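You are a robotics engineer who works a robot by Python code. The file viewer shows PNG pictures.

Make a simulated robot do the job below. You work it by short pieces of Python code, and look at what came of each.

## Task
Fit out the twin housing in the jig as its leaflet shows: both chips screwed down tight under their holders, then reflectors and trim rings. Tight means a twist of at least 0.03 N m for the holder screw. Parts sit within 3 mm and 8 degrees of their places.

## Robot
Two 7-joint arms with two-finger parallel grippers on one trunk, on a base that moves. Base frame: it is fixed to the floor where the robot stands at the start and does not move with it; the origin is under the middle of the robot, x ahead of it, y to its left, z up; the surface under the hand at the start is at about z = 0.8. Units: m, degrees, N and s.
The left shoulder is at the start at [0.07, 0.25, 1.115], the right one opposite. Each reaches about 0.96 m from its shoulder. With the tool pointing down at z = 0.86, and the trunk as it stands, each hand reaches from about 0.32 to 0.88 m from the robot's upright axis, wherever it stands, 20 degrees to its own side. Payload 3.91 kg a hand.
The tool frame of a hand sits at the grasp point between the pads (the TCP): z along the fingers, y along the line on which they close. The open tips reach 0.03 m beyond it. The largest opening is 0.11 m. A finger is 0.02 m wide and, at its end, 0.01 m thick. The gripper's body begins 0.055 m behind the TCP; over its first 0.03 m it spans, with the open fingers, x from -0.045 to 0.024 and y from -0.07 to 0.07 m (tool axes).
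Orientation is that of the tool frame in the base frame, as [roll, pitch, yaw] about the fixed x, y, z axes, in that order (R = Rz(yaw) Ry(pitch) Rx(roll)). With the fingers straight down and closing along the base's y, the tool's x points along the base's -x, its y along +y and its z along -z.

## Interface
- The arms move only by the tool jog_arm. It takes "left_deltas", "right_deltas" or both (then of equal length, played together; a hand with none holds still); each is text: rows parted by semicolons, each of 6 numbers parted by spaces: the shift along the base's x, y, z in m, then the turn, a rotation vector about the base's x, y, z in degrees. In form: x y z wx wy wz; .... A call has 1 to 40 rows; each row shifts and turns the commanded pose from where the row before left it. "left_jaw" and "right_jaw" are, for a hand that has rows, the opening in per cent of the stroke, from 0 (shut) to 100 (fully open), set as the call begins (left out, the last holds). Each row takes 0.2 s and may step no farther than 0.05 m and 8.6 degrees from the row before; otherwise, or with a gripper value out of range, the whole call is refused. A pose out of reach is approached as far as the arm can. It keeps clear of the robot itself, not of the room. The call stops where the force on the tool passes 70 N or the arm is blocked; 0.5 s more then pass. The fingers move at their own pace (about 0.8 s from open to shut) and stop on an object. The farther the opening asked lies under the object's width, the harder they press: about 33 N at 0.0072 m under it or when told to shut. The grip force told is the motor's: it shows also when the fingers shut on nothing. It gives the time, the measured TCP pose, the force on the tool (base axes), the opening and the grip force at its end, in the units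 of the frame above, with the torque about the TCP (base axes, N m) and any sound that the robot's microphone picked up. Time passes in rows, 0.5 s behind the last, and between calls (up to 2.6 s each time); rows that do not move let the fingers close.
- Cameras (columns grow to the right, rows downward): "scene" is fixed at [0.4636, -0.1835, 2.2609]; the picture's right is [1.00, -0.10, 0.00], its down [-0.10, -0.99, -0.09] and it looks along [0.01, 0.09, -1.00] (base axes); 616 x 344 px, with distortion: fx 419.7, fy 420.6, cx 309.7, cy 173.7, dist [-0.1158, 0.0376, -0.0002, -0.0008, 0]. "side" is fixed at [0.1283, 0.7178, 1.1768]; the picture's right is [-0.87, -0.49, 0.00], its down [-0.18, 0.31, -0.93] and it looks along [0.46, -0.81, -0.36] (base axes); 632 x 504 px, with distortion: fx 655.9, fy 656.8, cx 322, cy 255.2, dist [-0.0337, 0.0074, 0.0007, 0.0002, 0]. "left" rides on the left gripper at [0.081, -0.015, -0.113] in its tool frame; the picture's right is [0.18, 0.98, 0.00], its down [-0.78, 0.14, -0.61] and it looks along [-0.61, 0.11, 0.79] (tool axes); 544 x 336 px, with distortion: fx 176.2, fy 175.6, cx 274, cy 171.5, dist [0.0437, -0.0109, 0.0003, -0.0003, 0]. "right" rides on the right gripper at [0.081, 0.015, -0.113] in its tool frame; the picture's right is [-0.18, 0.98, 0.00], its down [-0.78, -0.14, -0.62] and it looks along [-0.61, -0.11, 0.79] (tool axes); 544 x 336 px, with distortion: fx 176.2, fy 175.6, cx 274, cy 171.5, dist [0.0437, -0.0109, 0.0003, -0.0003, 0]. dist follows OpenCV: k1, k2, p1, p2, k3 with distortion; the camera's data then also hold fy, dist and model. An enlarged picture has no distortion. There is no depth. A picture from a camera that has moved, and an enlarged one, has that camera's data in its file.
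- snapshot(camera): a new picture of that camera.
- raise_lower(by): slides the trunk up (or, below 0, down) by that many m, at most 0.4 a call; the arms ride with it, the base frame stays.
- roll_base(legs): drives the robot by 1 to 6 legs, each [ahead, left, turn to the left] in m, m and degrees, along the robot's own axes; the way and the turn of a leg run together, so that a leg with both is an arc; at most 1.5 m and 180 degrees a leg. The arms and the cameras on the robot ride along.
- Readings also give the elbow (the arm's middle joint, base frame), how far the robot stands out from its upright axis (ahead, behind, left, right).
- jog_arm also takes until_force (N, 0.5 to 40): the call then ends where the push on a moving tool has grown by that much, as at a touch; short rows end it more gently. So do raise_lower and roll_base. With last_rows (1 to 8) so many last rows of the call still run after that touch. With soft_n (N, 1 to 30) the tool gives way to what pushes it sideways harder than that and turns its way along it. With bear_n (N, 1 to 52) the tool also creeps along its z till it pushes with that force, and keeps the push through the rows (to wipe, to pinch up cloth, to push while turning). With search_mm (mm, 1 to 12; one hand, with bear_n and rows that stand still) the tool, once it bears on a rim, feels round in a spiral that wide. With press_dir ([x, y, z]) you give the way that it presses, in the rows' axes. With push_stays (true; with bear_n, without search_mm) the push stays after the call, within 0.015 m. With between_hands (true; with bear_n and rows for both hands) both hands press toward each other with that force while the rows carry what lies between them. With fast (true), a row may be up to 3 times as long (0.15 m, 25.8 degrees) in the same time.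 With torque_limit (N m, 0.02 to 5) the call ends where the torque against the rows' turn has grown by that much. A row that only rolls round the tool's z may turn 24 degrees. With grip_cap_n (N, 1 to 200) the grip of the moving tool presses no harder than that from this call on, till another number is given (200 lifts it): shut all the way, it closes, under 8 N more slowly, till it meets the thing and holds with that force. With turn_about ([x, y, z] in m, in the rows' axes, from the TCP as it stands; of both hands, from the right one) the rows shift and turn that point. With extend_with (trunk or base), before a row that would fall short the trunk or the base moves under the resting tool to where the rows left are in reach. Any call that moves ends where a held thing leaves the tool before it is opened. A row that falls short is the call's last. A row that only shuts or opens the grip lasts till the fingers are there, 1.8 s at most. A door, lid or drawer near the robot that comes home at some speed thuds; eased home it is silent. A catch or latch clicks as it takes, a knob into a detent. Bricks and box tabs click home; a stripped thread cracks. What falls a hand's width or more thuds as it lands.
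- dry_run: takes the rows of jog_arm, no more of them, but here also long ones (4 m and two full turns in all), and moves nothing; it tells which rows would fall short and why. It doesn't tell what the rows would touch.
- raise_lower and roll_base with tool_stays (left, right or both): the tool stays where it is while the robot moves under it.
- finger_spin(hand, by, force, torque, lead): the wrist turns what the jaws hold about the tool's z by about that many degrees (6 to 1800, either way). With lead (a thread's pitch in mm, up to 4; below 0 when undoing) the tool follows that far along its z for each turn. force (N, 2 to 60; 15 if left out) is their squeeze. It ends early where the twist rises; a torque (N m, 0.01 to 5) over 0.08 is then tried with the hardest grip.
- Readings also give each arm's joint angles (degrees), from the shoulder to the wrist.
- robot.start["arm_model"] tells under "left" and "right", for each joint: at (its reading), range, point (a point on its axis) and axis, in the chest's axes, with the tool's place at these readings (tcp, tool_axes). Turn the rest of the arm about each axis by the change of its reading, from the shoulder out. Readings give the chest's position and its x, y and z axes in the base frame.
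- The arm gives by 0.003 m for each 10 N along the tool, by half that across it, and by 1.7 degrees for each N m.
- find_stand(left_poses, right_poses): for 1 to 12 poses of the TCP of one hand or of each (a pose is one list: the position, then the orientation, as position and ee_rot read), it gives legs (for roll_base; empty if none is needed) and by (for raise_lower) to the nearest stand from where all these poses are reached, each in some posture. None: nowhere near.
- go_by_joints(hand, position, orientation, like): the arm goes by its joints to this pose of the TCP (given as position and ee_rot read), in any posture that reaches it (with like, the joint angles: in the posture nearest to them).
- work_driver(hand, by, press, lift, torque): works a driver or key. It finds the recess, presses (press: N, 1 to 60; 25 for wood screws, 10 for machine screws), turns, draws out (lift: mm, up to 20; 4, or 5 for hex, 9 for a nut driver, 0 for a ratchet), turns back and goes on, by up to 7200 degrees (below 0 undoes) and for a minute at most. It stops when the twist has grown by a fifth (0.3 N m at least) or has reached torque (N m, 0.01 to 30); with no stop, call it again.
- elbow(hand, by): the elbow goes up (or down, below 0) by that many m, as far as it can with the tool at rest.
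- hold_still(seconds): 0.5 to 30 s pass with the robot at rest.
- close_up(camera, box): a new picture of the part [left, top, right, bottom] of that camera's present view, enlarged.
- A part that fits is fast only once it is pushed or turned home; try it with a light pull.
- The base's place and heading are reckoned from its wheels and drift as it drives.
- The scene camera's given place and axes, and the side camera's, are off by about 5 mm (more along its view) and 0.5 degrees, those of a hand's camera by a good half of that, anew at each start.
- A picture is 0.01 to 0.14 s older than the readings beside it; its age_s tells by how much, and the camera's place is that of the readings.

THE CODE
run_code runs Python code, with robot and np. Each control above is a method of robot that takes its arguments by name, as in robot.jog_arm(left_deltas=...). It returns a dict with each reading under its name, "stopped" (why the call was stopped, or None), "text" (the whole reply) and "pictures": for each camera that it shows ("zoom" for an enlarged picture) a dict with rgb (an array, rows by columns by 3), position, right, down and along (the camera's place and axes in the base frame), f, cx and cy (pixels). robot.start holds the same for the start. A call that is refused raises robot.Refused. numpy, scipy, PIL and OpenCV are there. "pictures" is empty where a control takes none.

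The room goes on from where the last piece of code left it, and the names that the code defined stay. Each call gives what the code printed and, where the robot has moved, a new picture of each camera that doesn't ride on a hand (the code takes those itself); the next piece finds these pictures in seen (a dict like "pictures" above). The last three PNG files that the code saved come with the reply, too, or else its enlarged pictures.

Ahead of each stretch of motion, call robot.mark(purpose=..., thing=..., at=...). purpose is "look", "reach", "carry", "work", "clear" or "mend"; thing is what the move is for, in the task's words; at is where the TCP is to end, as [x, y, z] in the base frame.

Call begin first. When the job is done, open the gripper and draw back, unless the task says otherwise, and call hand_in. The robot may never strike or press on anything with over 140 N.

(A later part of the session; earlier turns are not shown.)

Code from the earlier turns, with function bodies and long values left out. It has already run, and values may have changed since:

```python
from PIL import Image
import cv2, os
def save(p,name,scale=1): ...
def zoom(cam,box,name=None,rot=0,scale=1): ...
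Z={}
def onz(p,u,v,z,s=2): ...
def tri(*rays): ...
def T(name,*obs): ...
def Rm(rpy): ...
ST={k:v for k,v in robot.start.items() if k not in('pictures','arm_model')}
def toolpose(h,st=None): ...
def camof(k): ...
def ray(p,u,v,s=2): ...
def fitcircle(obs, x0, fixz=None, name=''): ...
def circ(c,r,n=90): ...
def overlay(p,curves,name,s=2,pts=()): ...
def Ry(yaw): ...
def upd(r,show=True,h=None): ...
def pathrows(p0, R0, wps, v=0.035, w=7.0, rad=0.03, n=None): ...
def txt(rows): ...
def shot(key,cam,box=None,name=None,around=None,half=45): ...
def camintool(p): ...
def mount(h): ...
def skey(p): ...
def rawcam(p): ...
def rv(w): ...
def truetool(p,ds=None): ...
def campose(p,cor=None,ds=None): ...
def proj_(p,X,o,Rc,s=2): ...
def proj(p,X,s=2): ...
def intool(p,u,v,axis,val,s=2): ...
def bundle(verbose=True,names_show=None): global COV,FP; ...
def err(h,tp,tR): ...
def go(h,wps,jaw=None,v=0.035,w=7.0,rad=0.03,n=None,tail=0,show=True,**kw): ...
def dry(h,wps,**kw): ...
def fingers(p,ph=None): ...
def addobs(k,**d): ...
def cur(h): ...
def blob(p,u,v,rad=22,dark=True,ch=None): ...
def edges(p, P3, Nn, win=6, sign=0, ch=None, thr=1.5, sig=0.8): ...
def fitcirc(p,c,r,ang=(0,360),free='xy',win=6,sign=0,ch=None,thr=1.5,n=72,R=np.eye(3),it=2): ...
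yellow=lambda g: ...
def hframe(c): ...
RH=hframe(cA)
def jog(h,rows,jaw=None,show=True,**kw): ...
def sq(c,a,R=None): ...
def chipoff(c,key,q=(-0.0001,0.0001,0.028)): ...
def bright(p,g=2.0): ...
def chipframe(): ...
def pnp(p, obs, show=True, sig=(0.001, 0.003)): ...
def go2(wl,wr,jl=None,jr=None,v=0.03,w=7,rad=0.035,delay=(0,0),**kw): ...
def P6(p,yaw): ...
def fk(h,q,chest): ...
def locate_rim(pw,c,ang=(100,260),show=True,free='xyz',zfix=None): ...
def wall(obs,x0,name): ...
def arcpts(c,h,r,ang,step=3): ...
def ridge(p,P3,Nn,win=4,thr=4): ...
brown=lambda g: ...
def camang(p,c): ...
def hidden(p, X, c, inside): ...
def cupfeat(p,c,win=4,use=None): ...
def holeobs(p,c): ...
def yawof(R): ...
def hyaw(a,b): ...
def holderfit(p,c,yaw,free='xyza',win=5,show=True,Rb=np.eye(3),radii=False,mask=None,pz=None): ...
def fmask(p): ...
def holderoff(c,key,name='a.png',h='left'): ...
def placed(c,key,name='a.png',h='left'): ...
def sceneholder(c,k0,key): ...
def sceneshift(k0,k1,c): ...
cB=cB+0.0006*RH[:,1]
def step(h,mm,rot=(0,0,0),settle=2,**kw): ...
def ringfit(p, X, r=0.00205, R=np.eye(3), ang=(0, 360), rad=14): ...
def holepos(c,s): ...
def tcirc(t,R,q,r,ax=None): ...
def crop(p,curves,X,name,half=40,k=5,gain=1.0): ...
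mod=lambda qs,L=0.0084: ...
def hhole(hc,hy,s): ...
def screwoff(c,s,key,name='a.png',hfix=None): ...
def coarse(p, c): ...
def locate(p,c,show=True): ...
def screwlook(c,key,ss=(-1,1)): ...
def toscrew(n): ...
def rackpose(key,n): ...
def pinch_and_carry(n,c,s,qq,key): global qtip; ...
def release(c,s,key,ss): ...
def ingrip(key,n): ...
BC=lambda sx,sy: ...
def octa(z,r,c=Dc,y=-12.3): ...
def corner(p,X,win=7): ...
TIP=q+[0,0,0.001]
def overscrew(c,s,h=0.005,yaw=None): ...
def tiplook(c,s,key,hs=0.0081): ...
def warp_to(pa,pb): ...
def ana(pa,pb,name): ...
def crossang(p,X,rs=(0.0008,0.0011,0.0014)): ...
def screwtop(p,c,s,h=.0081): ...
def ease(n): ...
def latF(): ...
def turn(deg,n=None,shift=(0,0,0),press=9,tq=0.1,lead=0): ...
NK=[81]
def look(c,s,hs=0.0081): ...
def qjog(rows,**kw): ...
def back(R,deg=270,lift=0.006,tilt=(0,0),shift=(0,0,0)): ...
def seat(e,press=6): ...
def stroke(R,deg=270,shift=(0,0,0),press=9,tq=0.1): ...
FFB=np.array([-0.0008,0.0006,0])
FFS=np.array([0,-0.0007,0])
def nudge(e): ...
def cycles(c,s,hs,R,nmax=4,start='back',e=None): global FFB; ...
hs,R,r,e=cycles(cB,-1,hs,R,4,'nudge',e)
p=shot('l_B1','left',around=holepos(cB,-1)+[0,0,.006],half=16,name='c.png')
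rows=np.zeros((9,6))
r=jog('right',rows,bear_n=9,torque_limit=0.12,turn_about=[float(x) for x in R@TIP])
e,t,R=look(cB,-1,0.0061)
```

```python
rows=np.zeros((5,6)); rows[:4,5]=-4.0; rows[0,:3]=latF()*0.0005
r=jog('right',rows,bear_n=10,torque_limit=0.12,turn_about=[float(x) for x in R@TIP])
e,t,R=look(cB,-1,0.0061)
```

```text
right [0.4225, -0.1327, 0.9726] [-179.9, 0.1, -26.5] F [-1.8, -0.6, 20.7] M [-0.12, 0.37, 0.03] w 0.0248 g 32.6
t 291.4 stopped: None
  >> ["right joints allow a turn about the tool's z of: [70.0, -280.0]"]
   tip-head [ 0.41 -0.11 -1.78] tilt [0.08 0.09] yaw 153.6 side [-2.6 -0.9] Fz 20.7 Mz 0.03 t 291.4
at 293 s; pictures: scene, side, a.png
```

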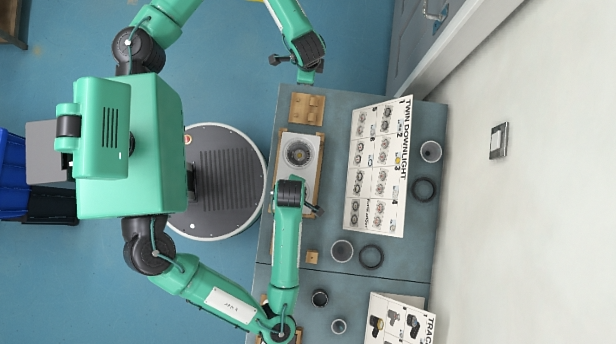

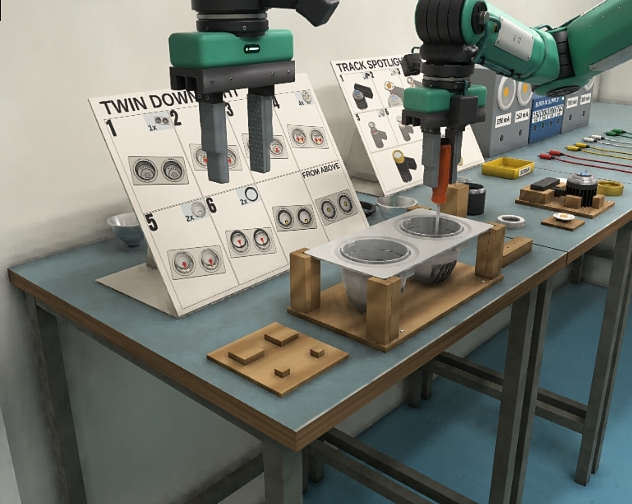

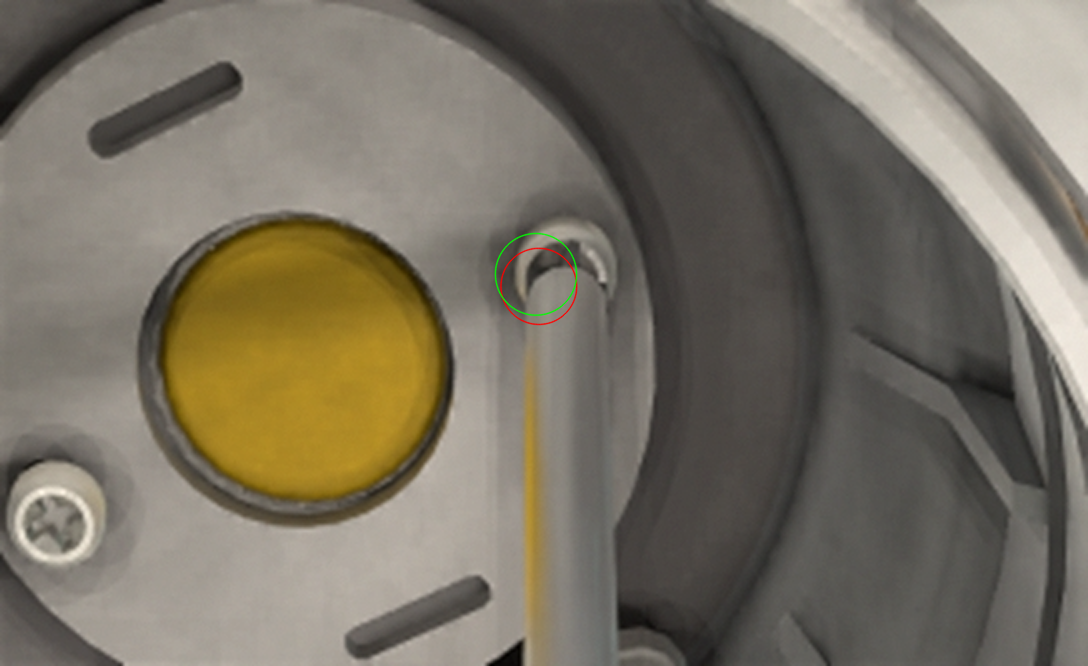

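```python
r=robot.snapshot(camera='right'); print(r.keys()); print(r['text'][:600])
Ms=[]
for i in range(5):
    r=upd(robot.hold_still(seconds=0.5),show=False); Ms.append(r['right_force']+r['right_moment'])
print(np.array(Ms)); print(r['text'])
e,t,R=look(cB,-1,0.0061)
p=shot('r_h','right',around=t+R@[0,0,0.06],half=70,name='b.png')
```

```text
dict_keys(['stopped', 'text', 'taken', 'pictures'])
taken
[[ 1.1   1.7   3.7   0.21 -0.22  0.  ]
 [ 0.2   1.8   3.1   0.18 -0.2  -0.03]
 [-1.1  -0.2   9.5   0.05  0.1   0.09]
 [ 1.3   1.   14.1   0.07 -0.12  0.02]
 [-2.1   0.6   6.7   0.03  0.03 -0.05]]
time_s: 299.8
left_position: [0.5007, 0.2237, 1.0521]
left_ee_rot: [-179.6, -0.3, 167.7]
left_force: [-0.4, 0.1, -0.2]
left_mean force: [0.21, 0.12, 0.02]
left_moment: [0.0, 0.0, 0.0]
left_grip_width: 0.0422
left_grasp_force: 0.1
left_joint angles: [90.7, 52.1, -92.4, 118.4, -90.2, 88.0, -126.0]
left_elbow: [0.3301, 0.5541, 1.255]
right_position: [0.4222, -0.1329, 0.9725]
right_ee_rot: [-180.0, 0.0, -26.6]
right_force: [-2.1, 0.6, 6.7]
right_mean force: [-0.83, 0.04, 8.95]
right_moment: [0.03, 0.03, -0.05]
right_grip_width: 0.0248
right_grasp_force: 32.8
right_joint angles: [57.3, 39.2, -69.8, 127.2, -111.4, 103.2, 107.6]
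right_elbow: [0.3428, -0.489, 1.0847]
trunk travel left (down, up): [-0.688, 0.252]
robot x, y, heading: [0.0003, -0.0052, 0.0]
stands out: [0.553, 0.29, 0.624, 0.566]
chest position: [0.0025, 0.0017, 1.2528]
chest axes: [[1.0, 0.0, -0.0027], [0.0, 1.0, -0.0005], [0.0027, 0.0005, 1.0]]
   tip-head [ 0.44 -0.02 -1.9 ] tilt [-0.05  0.09] yaw 153.5 side [-0.2  0.2] Fz 6.7 Mz -0.05 t 299.8
at 304 s; pictures: scene, side, a.png, b.png
```

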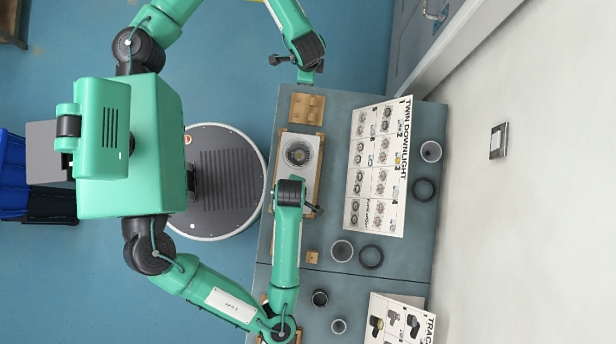

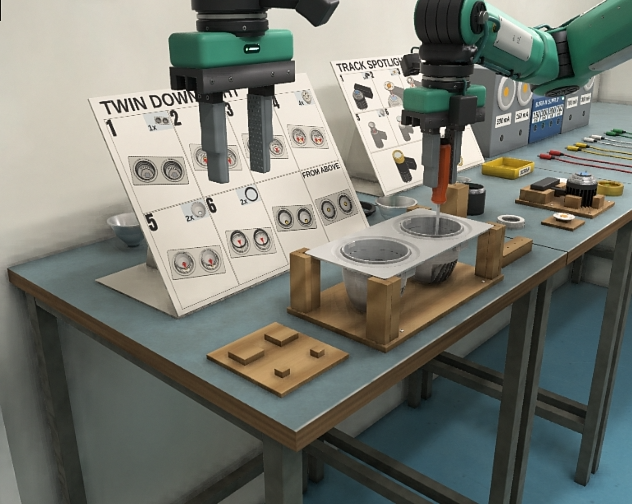

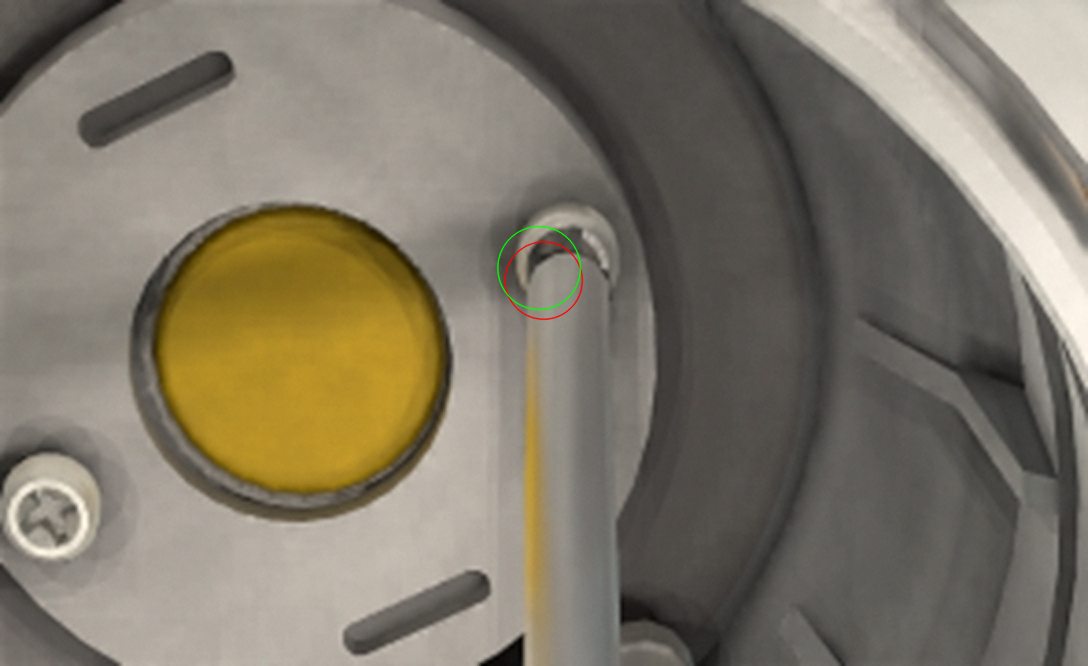

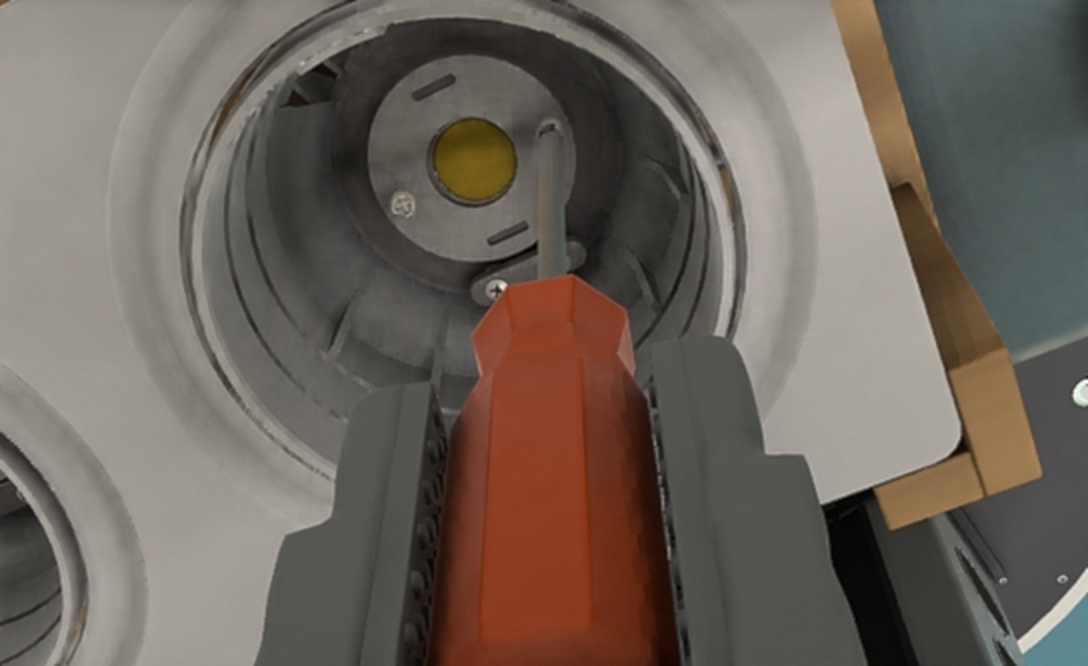

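```python
robot.mark(purpose='clear',thing='holder screw',at=[float(x) for x in t+[0,0,0.009]])
jog('right',[[0,0,.004,0,0,0],[0,0,.005,0,0,0],[0,0,.003,0,0,0],[0]*6])
e,t,R=look(cB,-1,0.0061)
p=shot('r_B1','right',around=cB+[0,0,0.005],half=20)
def rect(p,X,half=0.004,n=200):
    g=np.linspace(-half,half,n); xx,yy=np.meshgrid(g,-g); uv=(proj(p,X+np.stack([xx.ravel(),yy.ravel(),0*xx.ravel()],1),1)-.5).reshape(n,n,2).astype(np.float32)
    return cv2.remap(p['rgb'],uv[...,0],uv[...,1],cv2.INTER_CUBIC)
ims=[]
for s,h in((-1,.0061),(1,.0081)):
    X,sc=screwtop(p,cB,s,h); print(s,np.round(RH.T@(X-holepos(cB,s))*1000,2),round(sc),np.round(crossang(p,X-[0,0,.0003]),1)); ims.append(rect(p,X,n=400))
Image.fromarray(np.clip(np.hstack(ims)*1.3,0,255).astype(np.uint8)).save('b.png'); save(bright(p,1.3),'a.png',2)
```

```text
right [0.4226, -0.1331, 0.9791] [-180.0, 0.0, -26.6] F [0.1, 0.2, -3.3] M [-0.05, 0.01, 0.03] w 0.0248 g 32.7
t 305.0 stopped: None
  >> ["right joints allow a turn about the tool's z of: [70.0, -280.0]"]
   tip-head [ 0.62 -2.99  2.66] tilt [0.07 0.18] yaw 153.6 side [-0.1 -0.4] Fz -3.3 Mz 0.03 t 305.0
-1 [ 1.56 -0.08  6.1 ] 5 [81.7 22.9]
1 [-0.06 -1.82  8.1 ] 35 [35.9 12.5]
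at 305 s; pictures: scene, side, b.png, a.png
```

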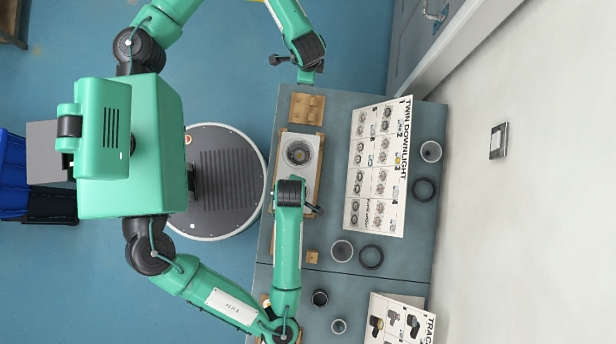

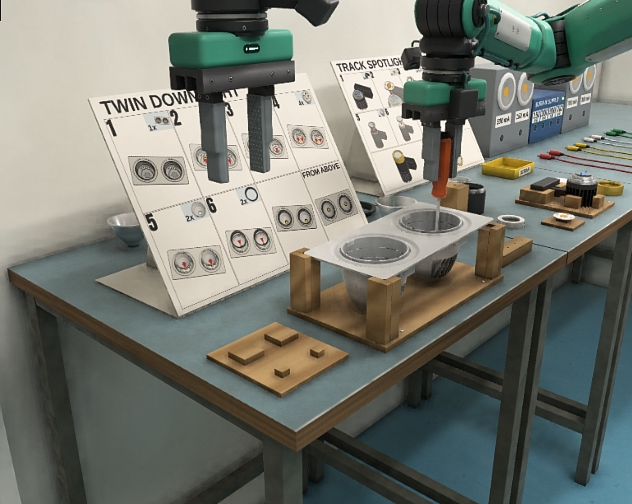

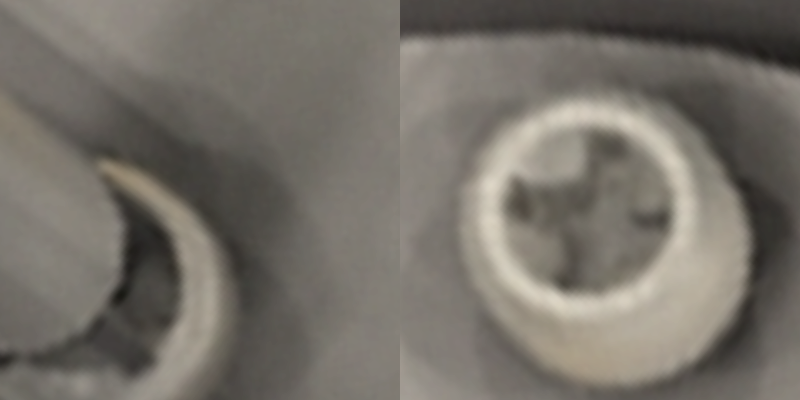

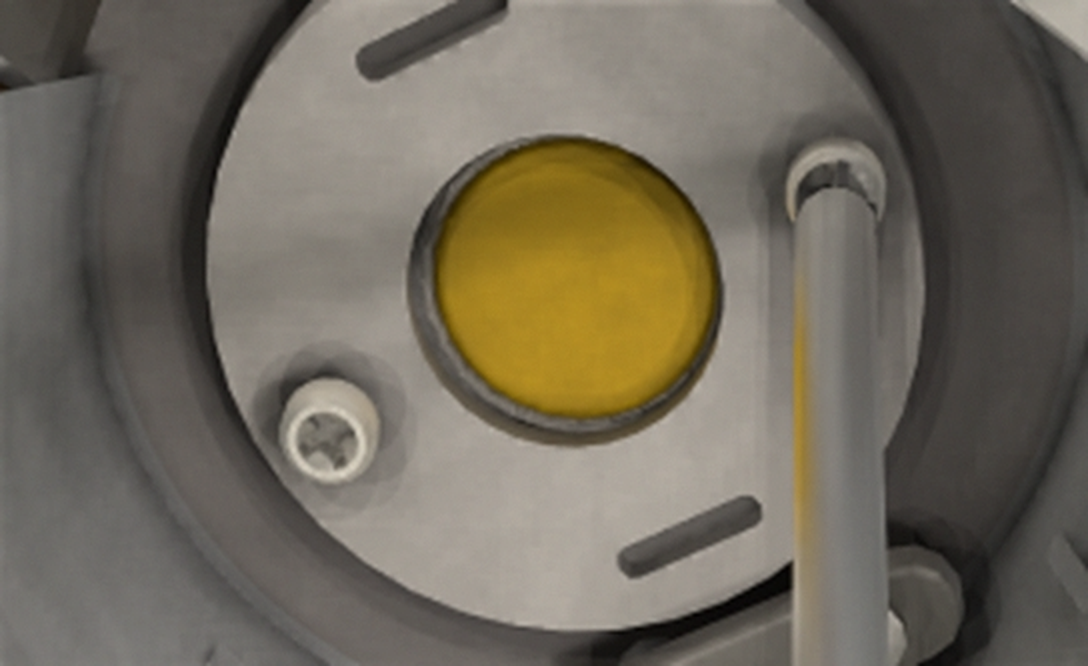

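```python
p=shot('s_90','side',box=[270,190,520,370],name='b.png')
robot.mark(purpose='mend',thing='twin housing',at=[0.4226,-0.133,0.972])
jog('right',[[0,0,-.0015,0,0,0]]*6+[[0,0,-.001,0,0,0]]+[[0]*6]*2)
print(ST['right_mean force'])
p=shot('s_91','side',box=[270,190,520,370]); ana(Z['s_76'],p,'c.png')
e,t,R=look(cB,-1,0.0061)
```

```text
right [0.4237, -0.1325, 0.9717] [-179.8, 0.0, -26.6] F [0.2, 0.9, 1.9] M [0.13, -0.02, 0.02] w 0.0248 g 32.5
t 307.3 stopped: None
  >> ["right joints allow a turn about the tool's z of: [70.0, -280.0]"]
[-0.08, 1.02, 1.34]
   tip-head [ 0.51 -0.08 -1.7 ] tilt [0.   0.25] yaw 153.6 side [0.1 0.9] Fz 1.9 Mz 0.02 t 307.3
at 307 s; pictures: scene, side, b.png, c.png, a.png
```

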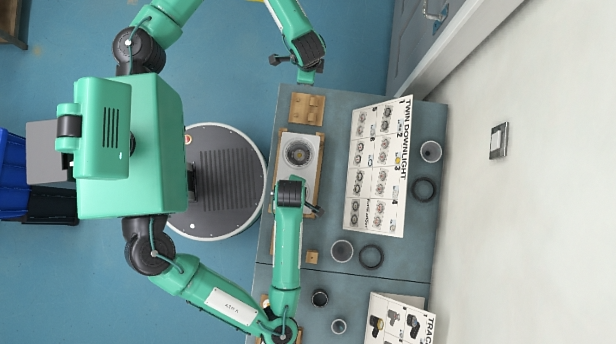

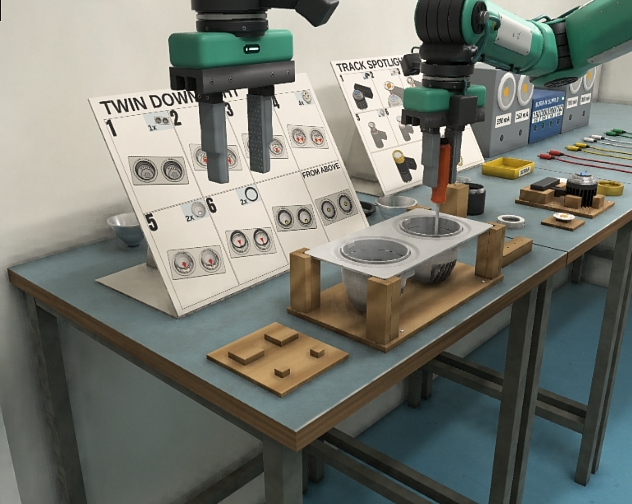

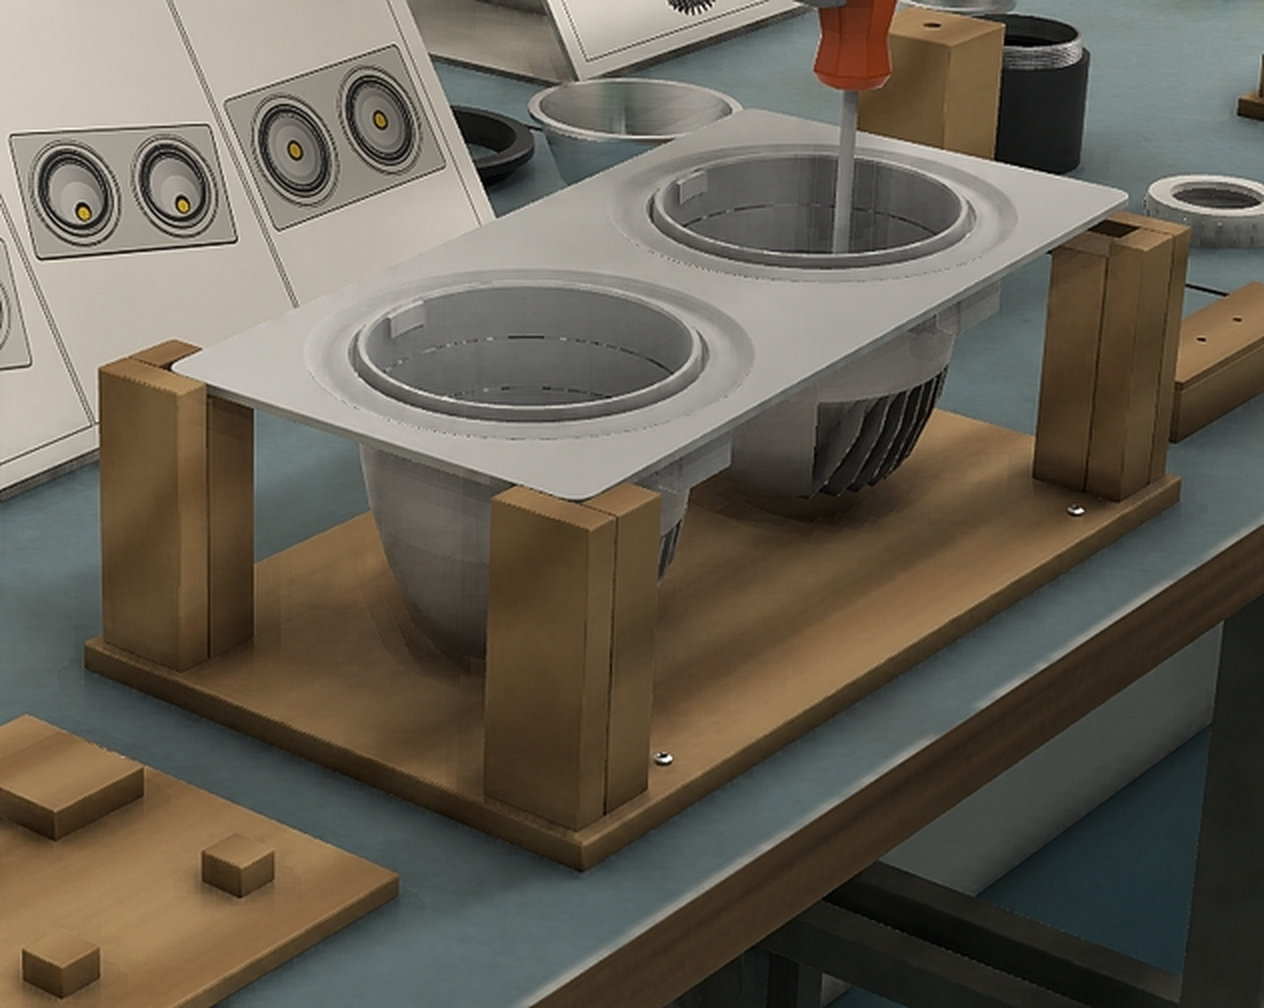

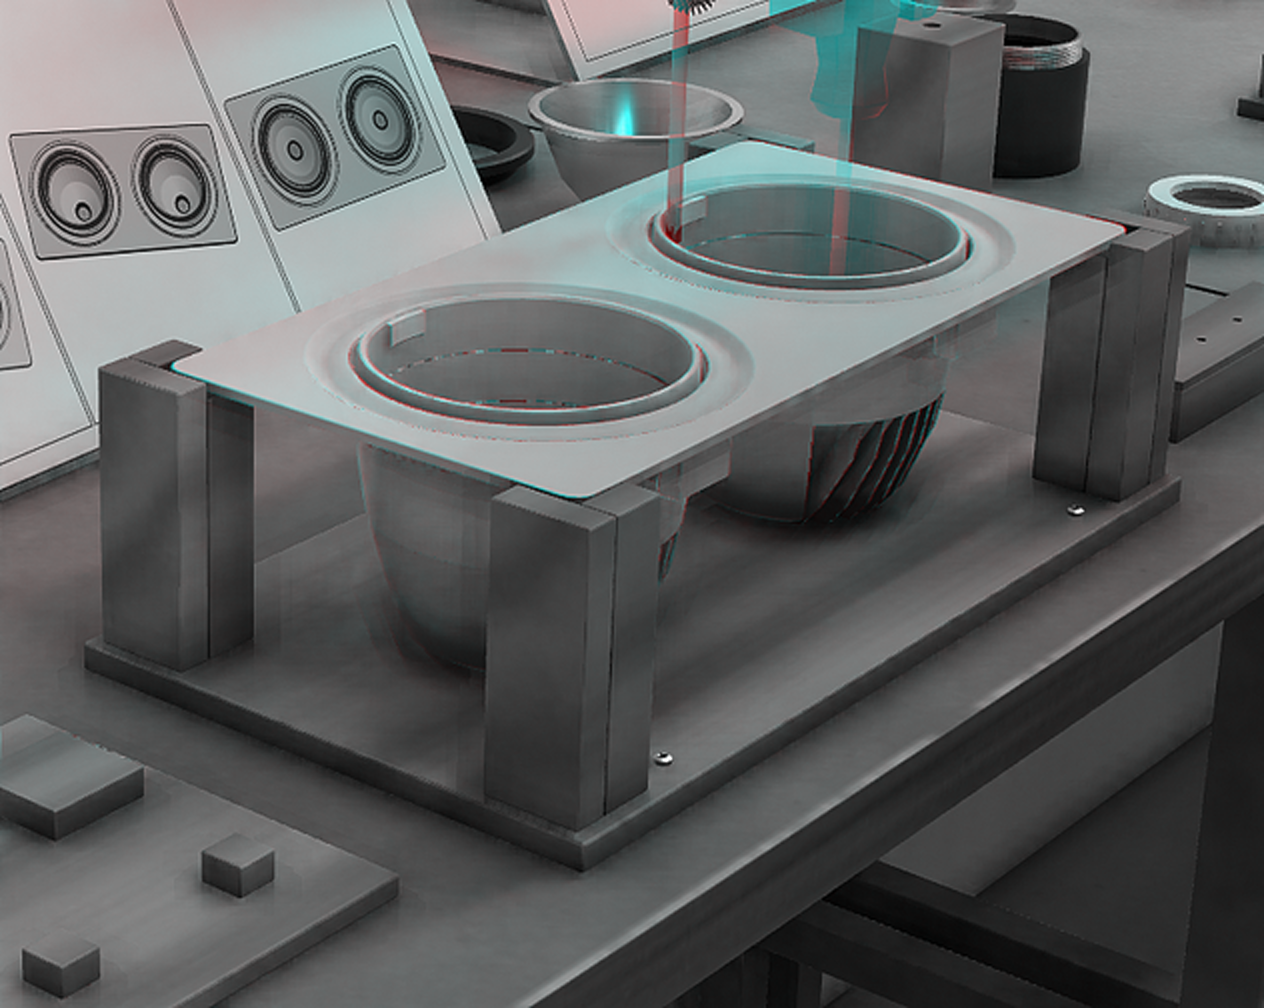

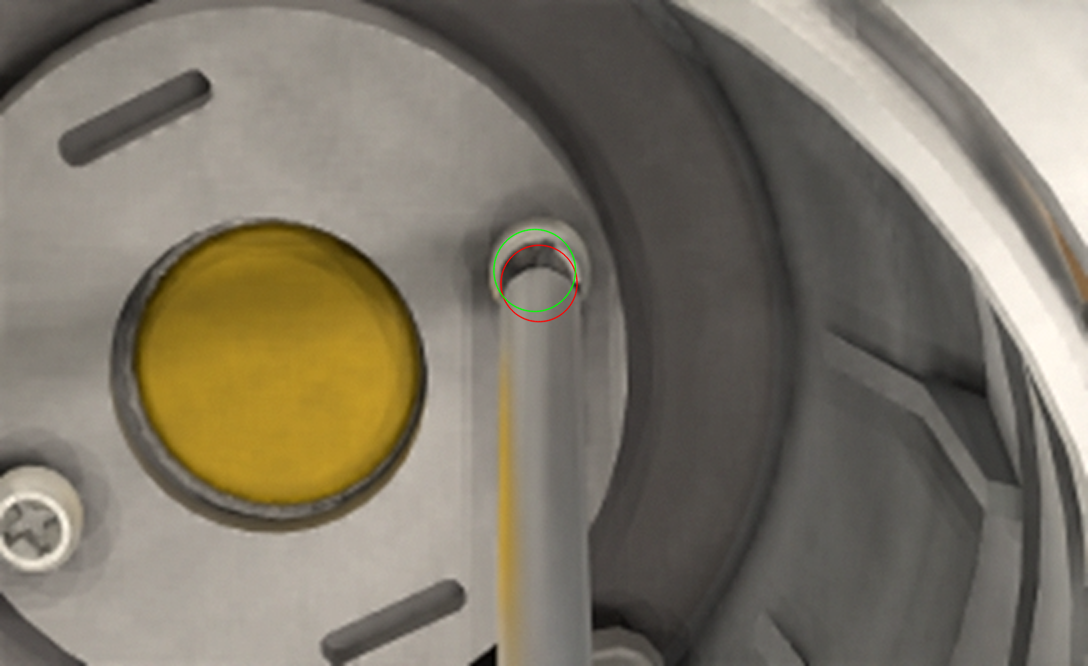

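```python
robot.mark(purpose='work',thing='holder screw',at=[0.4237,-0.1325,0.971])
for i in range(3):
    rows=np.zeros((4,6)); rows[:,5]=-4.5; rows[0,:3]=latF()*0.0004
    r=jog('right',rows,bear_n=7,torque_limit=0.12,turn_about=[float(x) for x in R@TIP])
    t,R=cur('right')
    if r['stopped'] or ST['right_moment'][2]>0.08: break
e,t,R=look(cB,-1,0.0061)
```

```text
right [0.4241, -0.1315, 0.9713] [179.7, -0.2, -44.3] F [-0.8, -0.8, 13.6] M [-0.24, 0.19, 0.04] w 0.0248 g 33.4
t 308.5 stopped: None
  >> ["right joints allow a turn about the tool's z of: [50.0, -300.0]"]
right [0.4227, -0.1335, 0.9718] [179.9, 0.0, -62.4] F [0.0, 0.8, 2.1] M [0.06, 0.03, 0.1] w 0.0248 g 33.7
t 310.9 stopped: None
  >> ["right joints allow a turn about the tool's z of: [30.0, -320.0]"]
   tip-head [ 0.27 -0.36 -1.96] tilt [0.08 0.14] yaw 117.7 side [-0.2  0.4] Fz 2.1 Mz 0.1 t 310.9
at 313 s; pictures: scene, side, a.png
```

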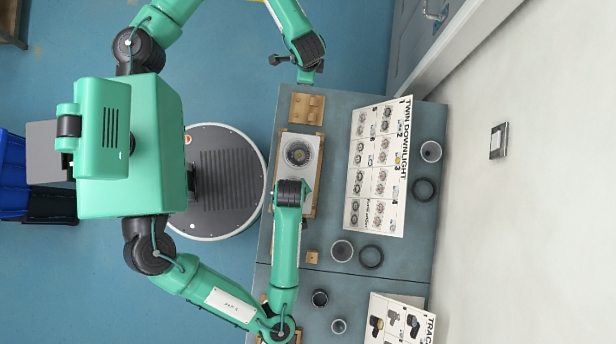

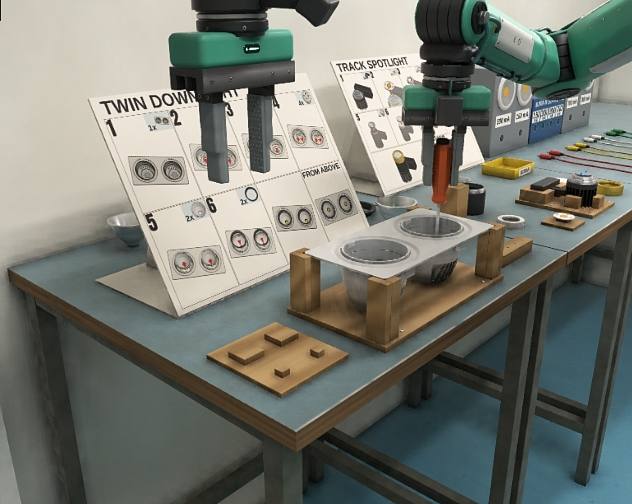

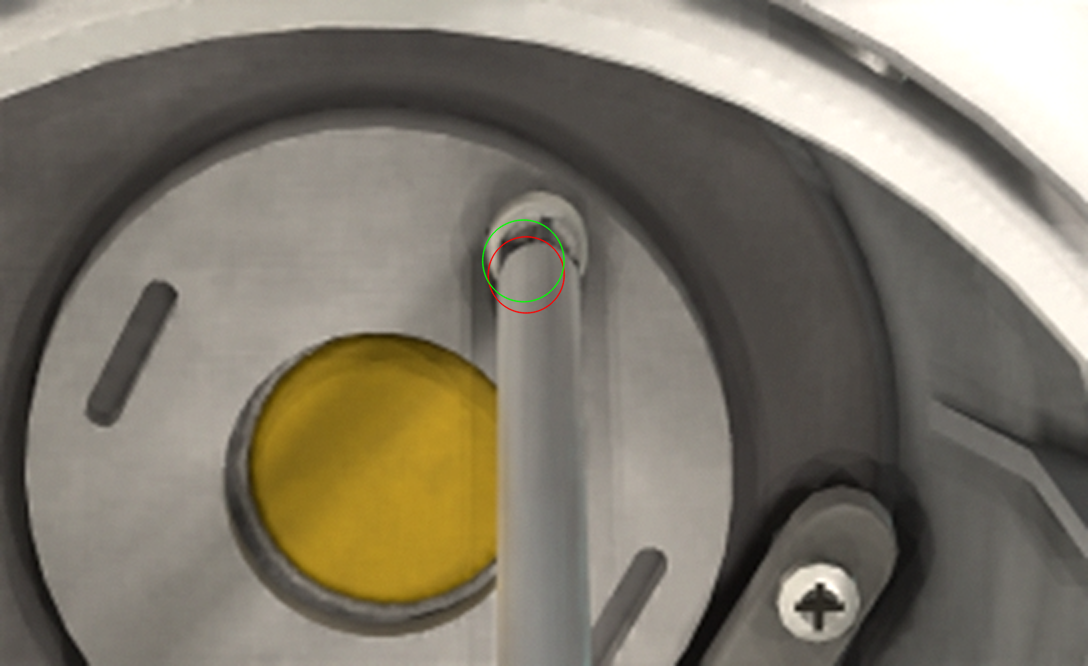

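```python
jog('right',[[0,0,.0018,0,0,0]]+[[0]*6]*3); print(ST['right_mean force'])
Ms=[]
for i in range(3):
    r=upd(robot.hold_still(seconds=0.5),show=False); Ms.append(r['right_force']+r['right_moment']+r['right_mean force'])
print(np.array(Ms))
e,t,R=look(cB,-1,0.0061)
p=shot('r_h2','right',around=t+R@[0,0,0.06],half=70,name='b.png')
```

```text
right [0.4238, -0.1333, 0.9712] [179.6, 0.0, -62.4] F [-1.4, -0.1, -2.5] M [0.01, 0.03, 0.04] w 0.0248 g 32.7
t 316.7 stopped: None
  >> ["right joints allow a turn about the tool's z of: [30.0, -320.0]"]
[-1.08, -0.14, 2.47]
[[-1.8   0.    2.6  -0.01  0.14  0.03 -0.83 -0.27  2.96]
 [-2.1  -0.7   8.9  -0.1   0.18 -0.01 -0.81 -0.45  3.19]
 [ 0.9  -0.1  -1.5   0.05  0.    0.04 -0.81 -0.49  2.13]]
   tip-head [ 0.53 -0.34 -1.93] tilt [-0.16 -0.13] yaw 117.7 side [-0.   0.4] Fz -1.5 Mz 0.04 t 318.9
at 322 s; pictures: scene, side, a.png, b.png
```

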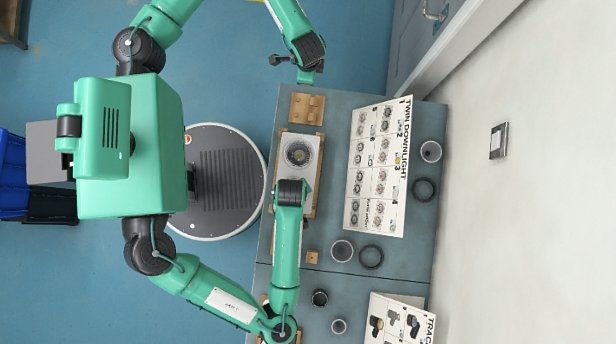

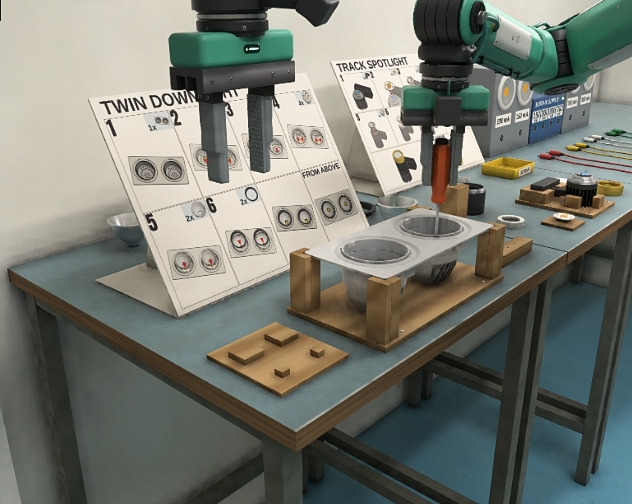

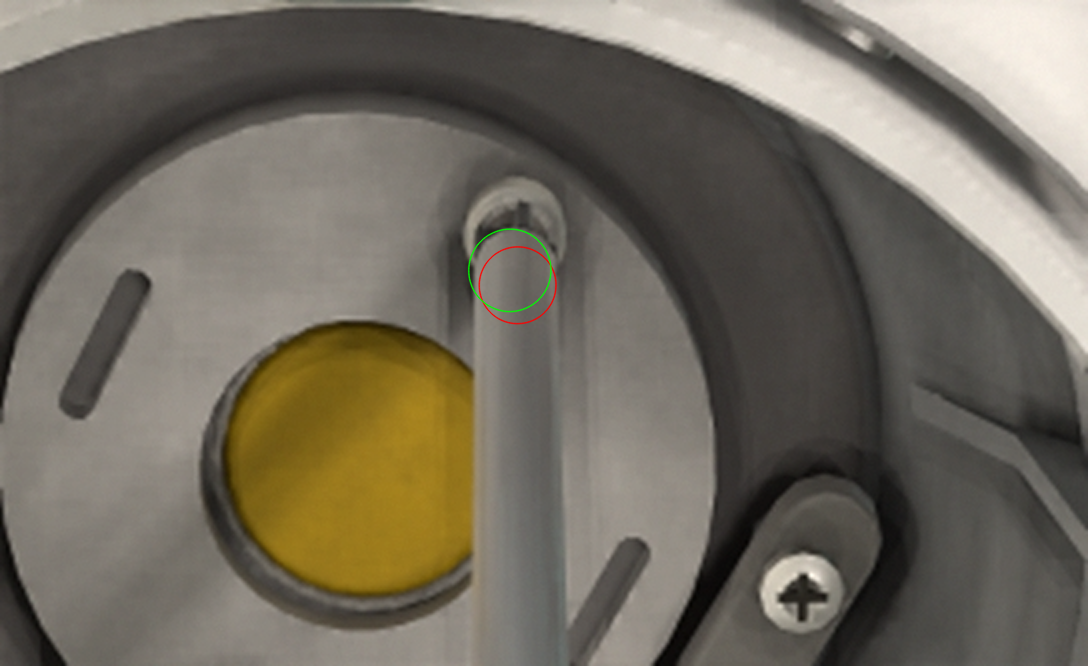

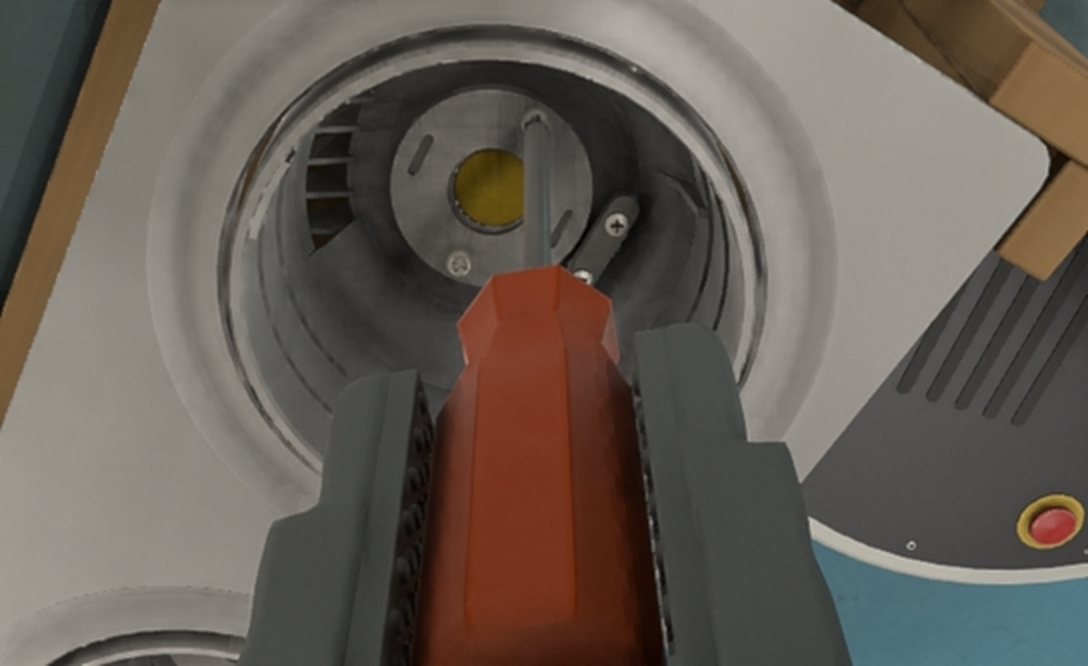

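```python
rows=np.zeros((5,6)); rows[:2,5]=3.0; rows[0,2]=0.0005
r=jog('right',rows,turn_about=[float(x) for x in R@TIP]); print(ST['right_mean force'])
e,t,R=look(cB,-1,0.0061)
```

```text
right [0.423, -0.1321, 0.9707] [179.9, -0.5, -56.6] F [0.3, 0.7, 3.0] M [0.0, -0.01, -0.03] w 0.0248 g 33.3
t 326.4 stopped: None
  >> ["right joints allow a turn about the tool's z of: [40.0, -310.0]"]
[0.08, -0.44, 2.92]
   tip-head [ 0.48 -0.25 -1.97] tilt [ 0.16 -0.4 ] yaw 123.4 side [0.1 0. ] Fz 3.0 Mz -0.03 t 326.4
at 328 s; pictures: scene, side, a.png
```

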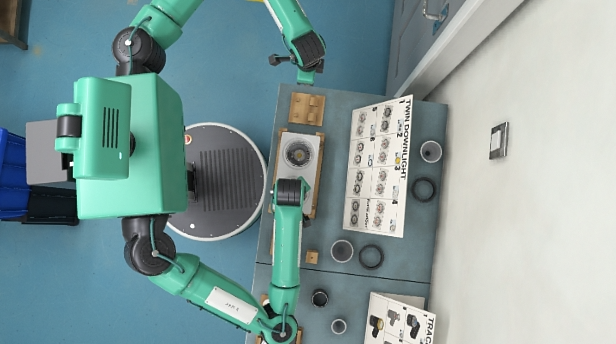

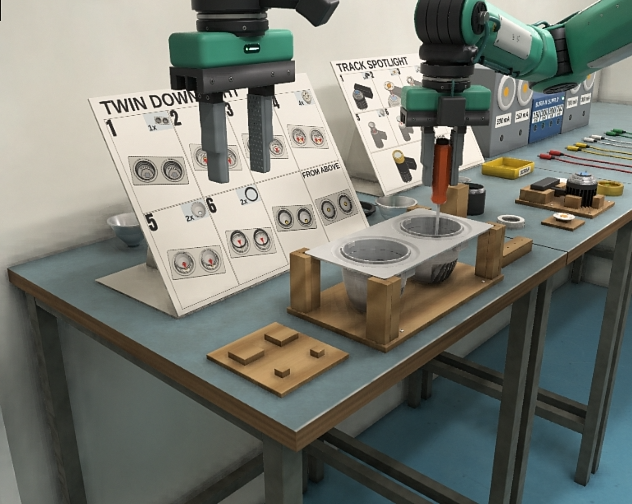

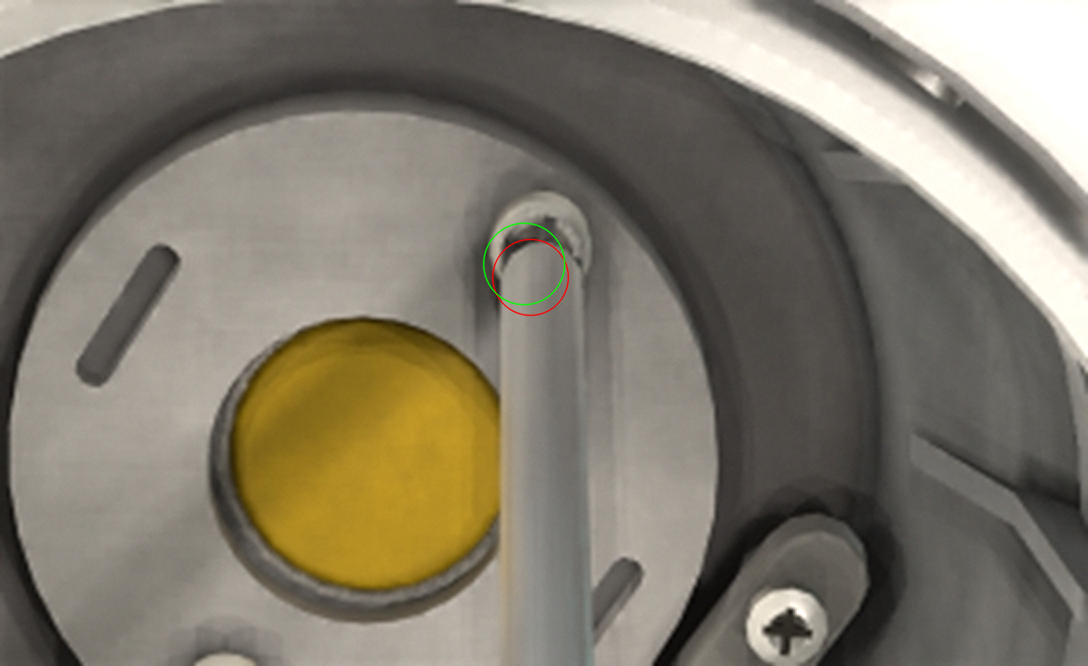

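```python
robot.mark(purpose='mend',thing='screwdriver',at=[0.423,-0.132,0.974])
rows=np.zeros((9,6)); rows[:2,2]=0.0009; rows[2:7,5]=-4.0; rows[2:7,2]=0.0003
r=jog('right',rows,turn_about=[float(x) for x in R@TIP]); print(ST['right_mean force'])
e,t,R=look(cB,-1,0.0061)
p=shot('s_92','side',box=[270,190,520,370]); ana(Z['s_91'],p,'b.png')
```

```text
right [0.423, -0.1321, 0.9747] [179.7, 0.0, -76.6] F [-0.7, 0.0, 0.1] M [0.01, -0.04, 0.01] w 0.0248 g 33.1
t 330.3 stopped: None
  >> ["right joints allow a turn about the tool's z of: [20.0, -330.0]"]
[-0.32, 0.32, -0.96]
   tip-head [ 0.68 -0.67  1.04] tilt [-0.33  0.03] yaw 103.3 side [0.3 0.1] Fz 0.1 Mz 0.01 t 330.3
at 330 s; pictures: scene, side, a.png, b.png
```

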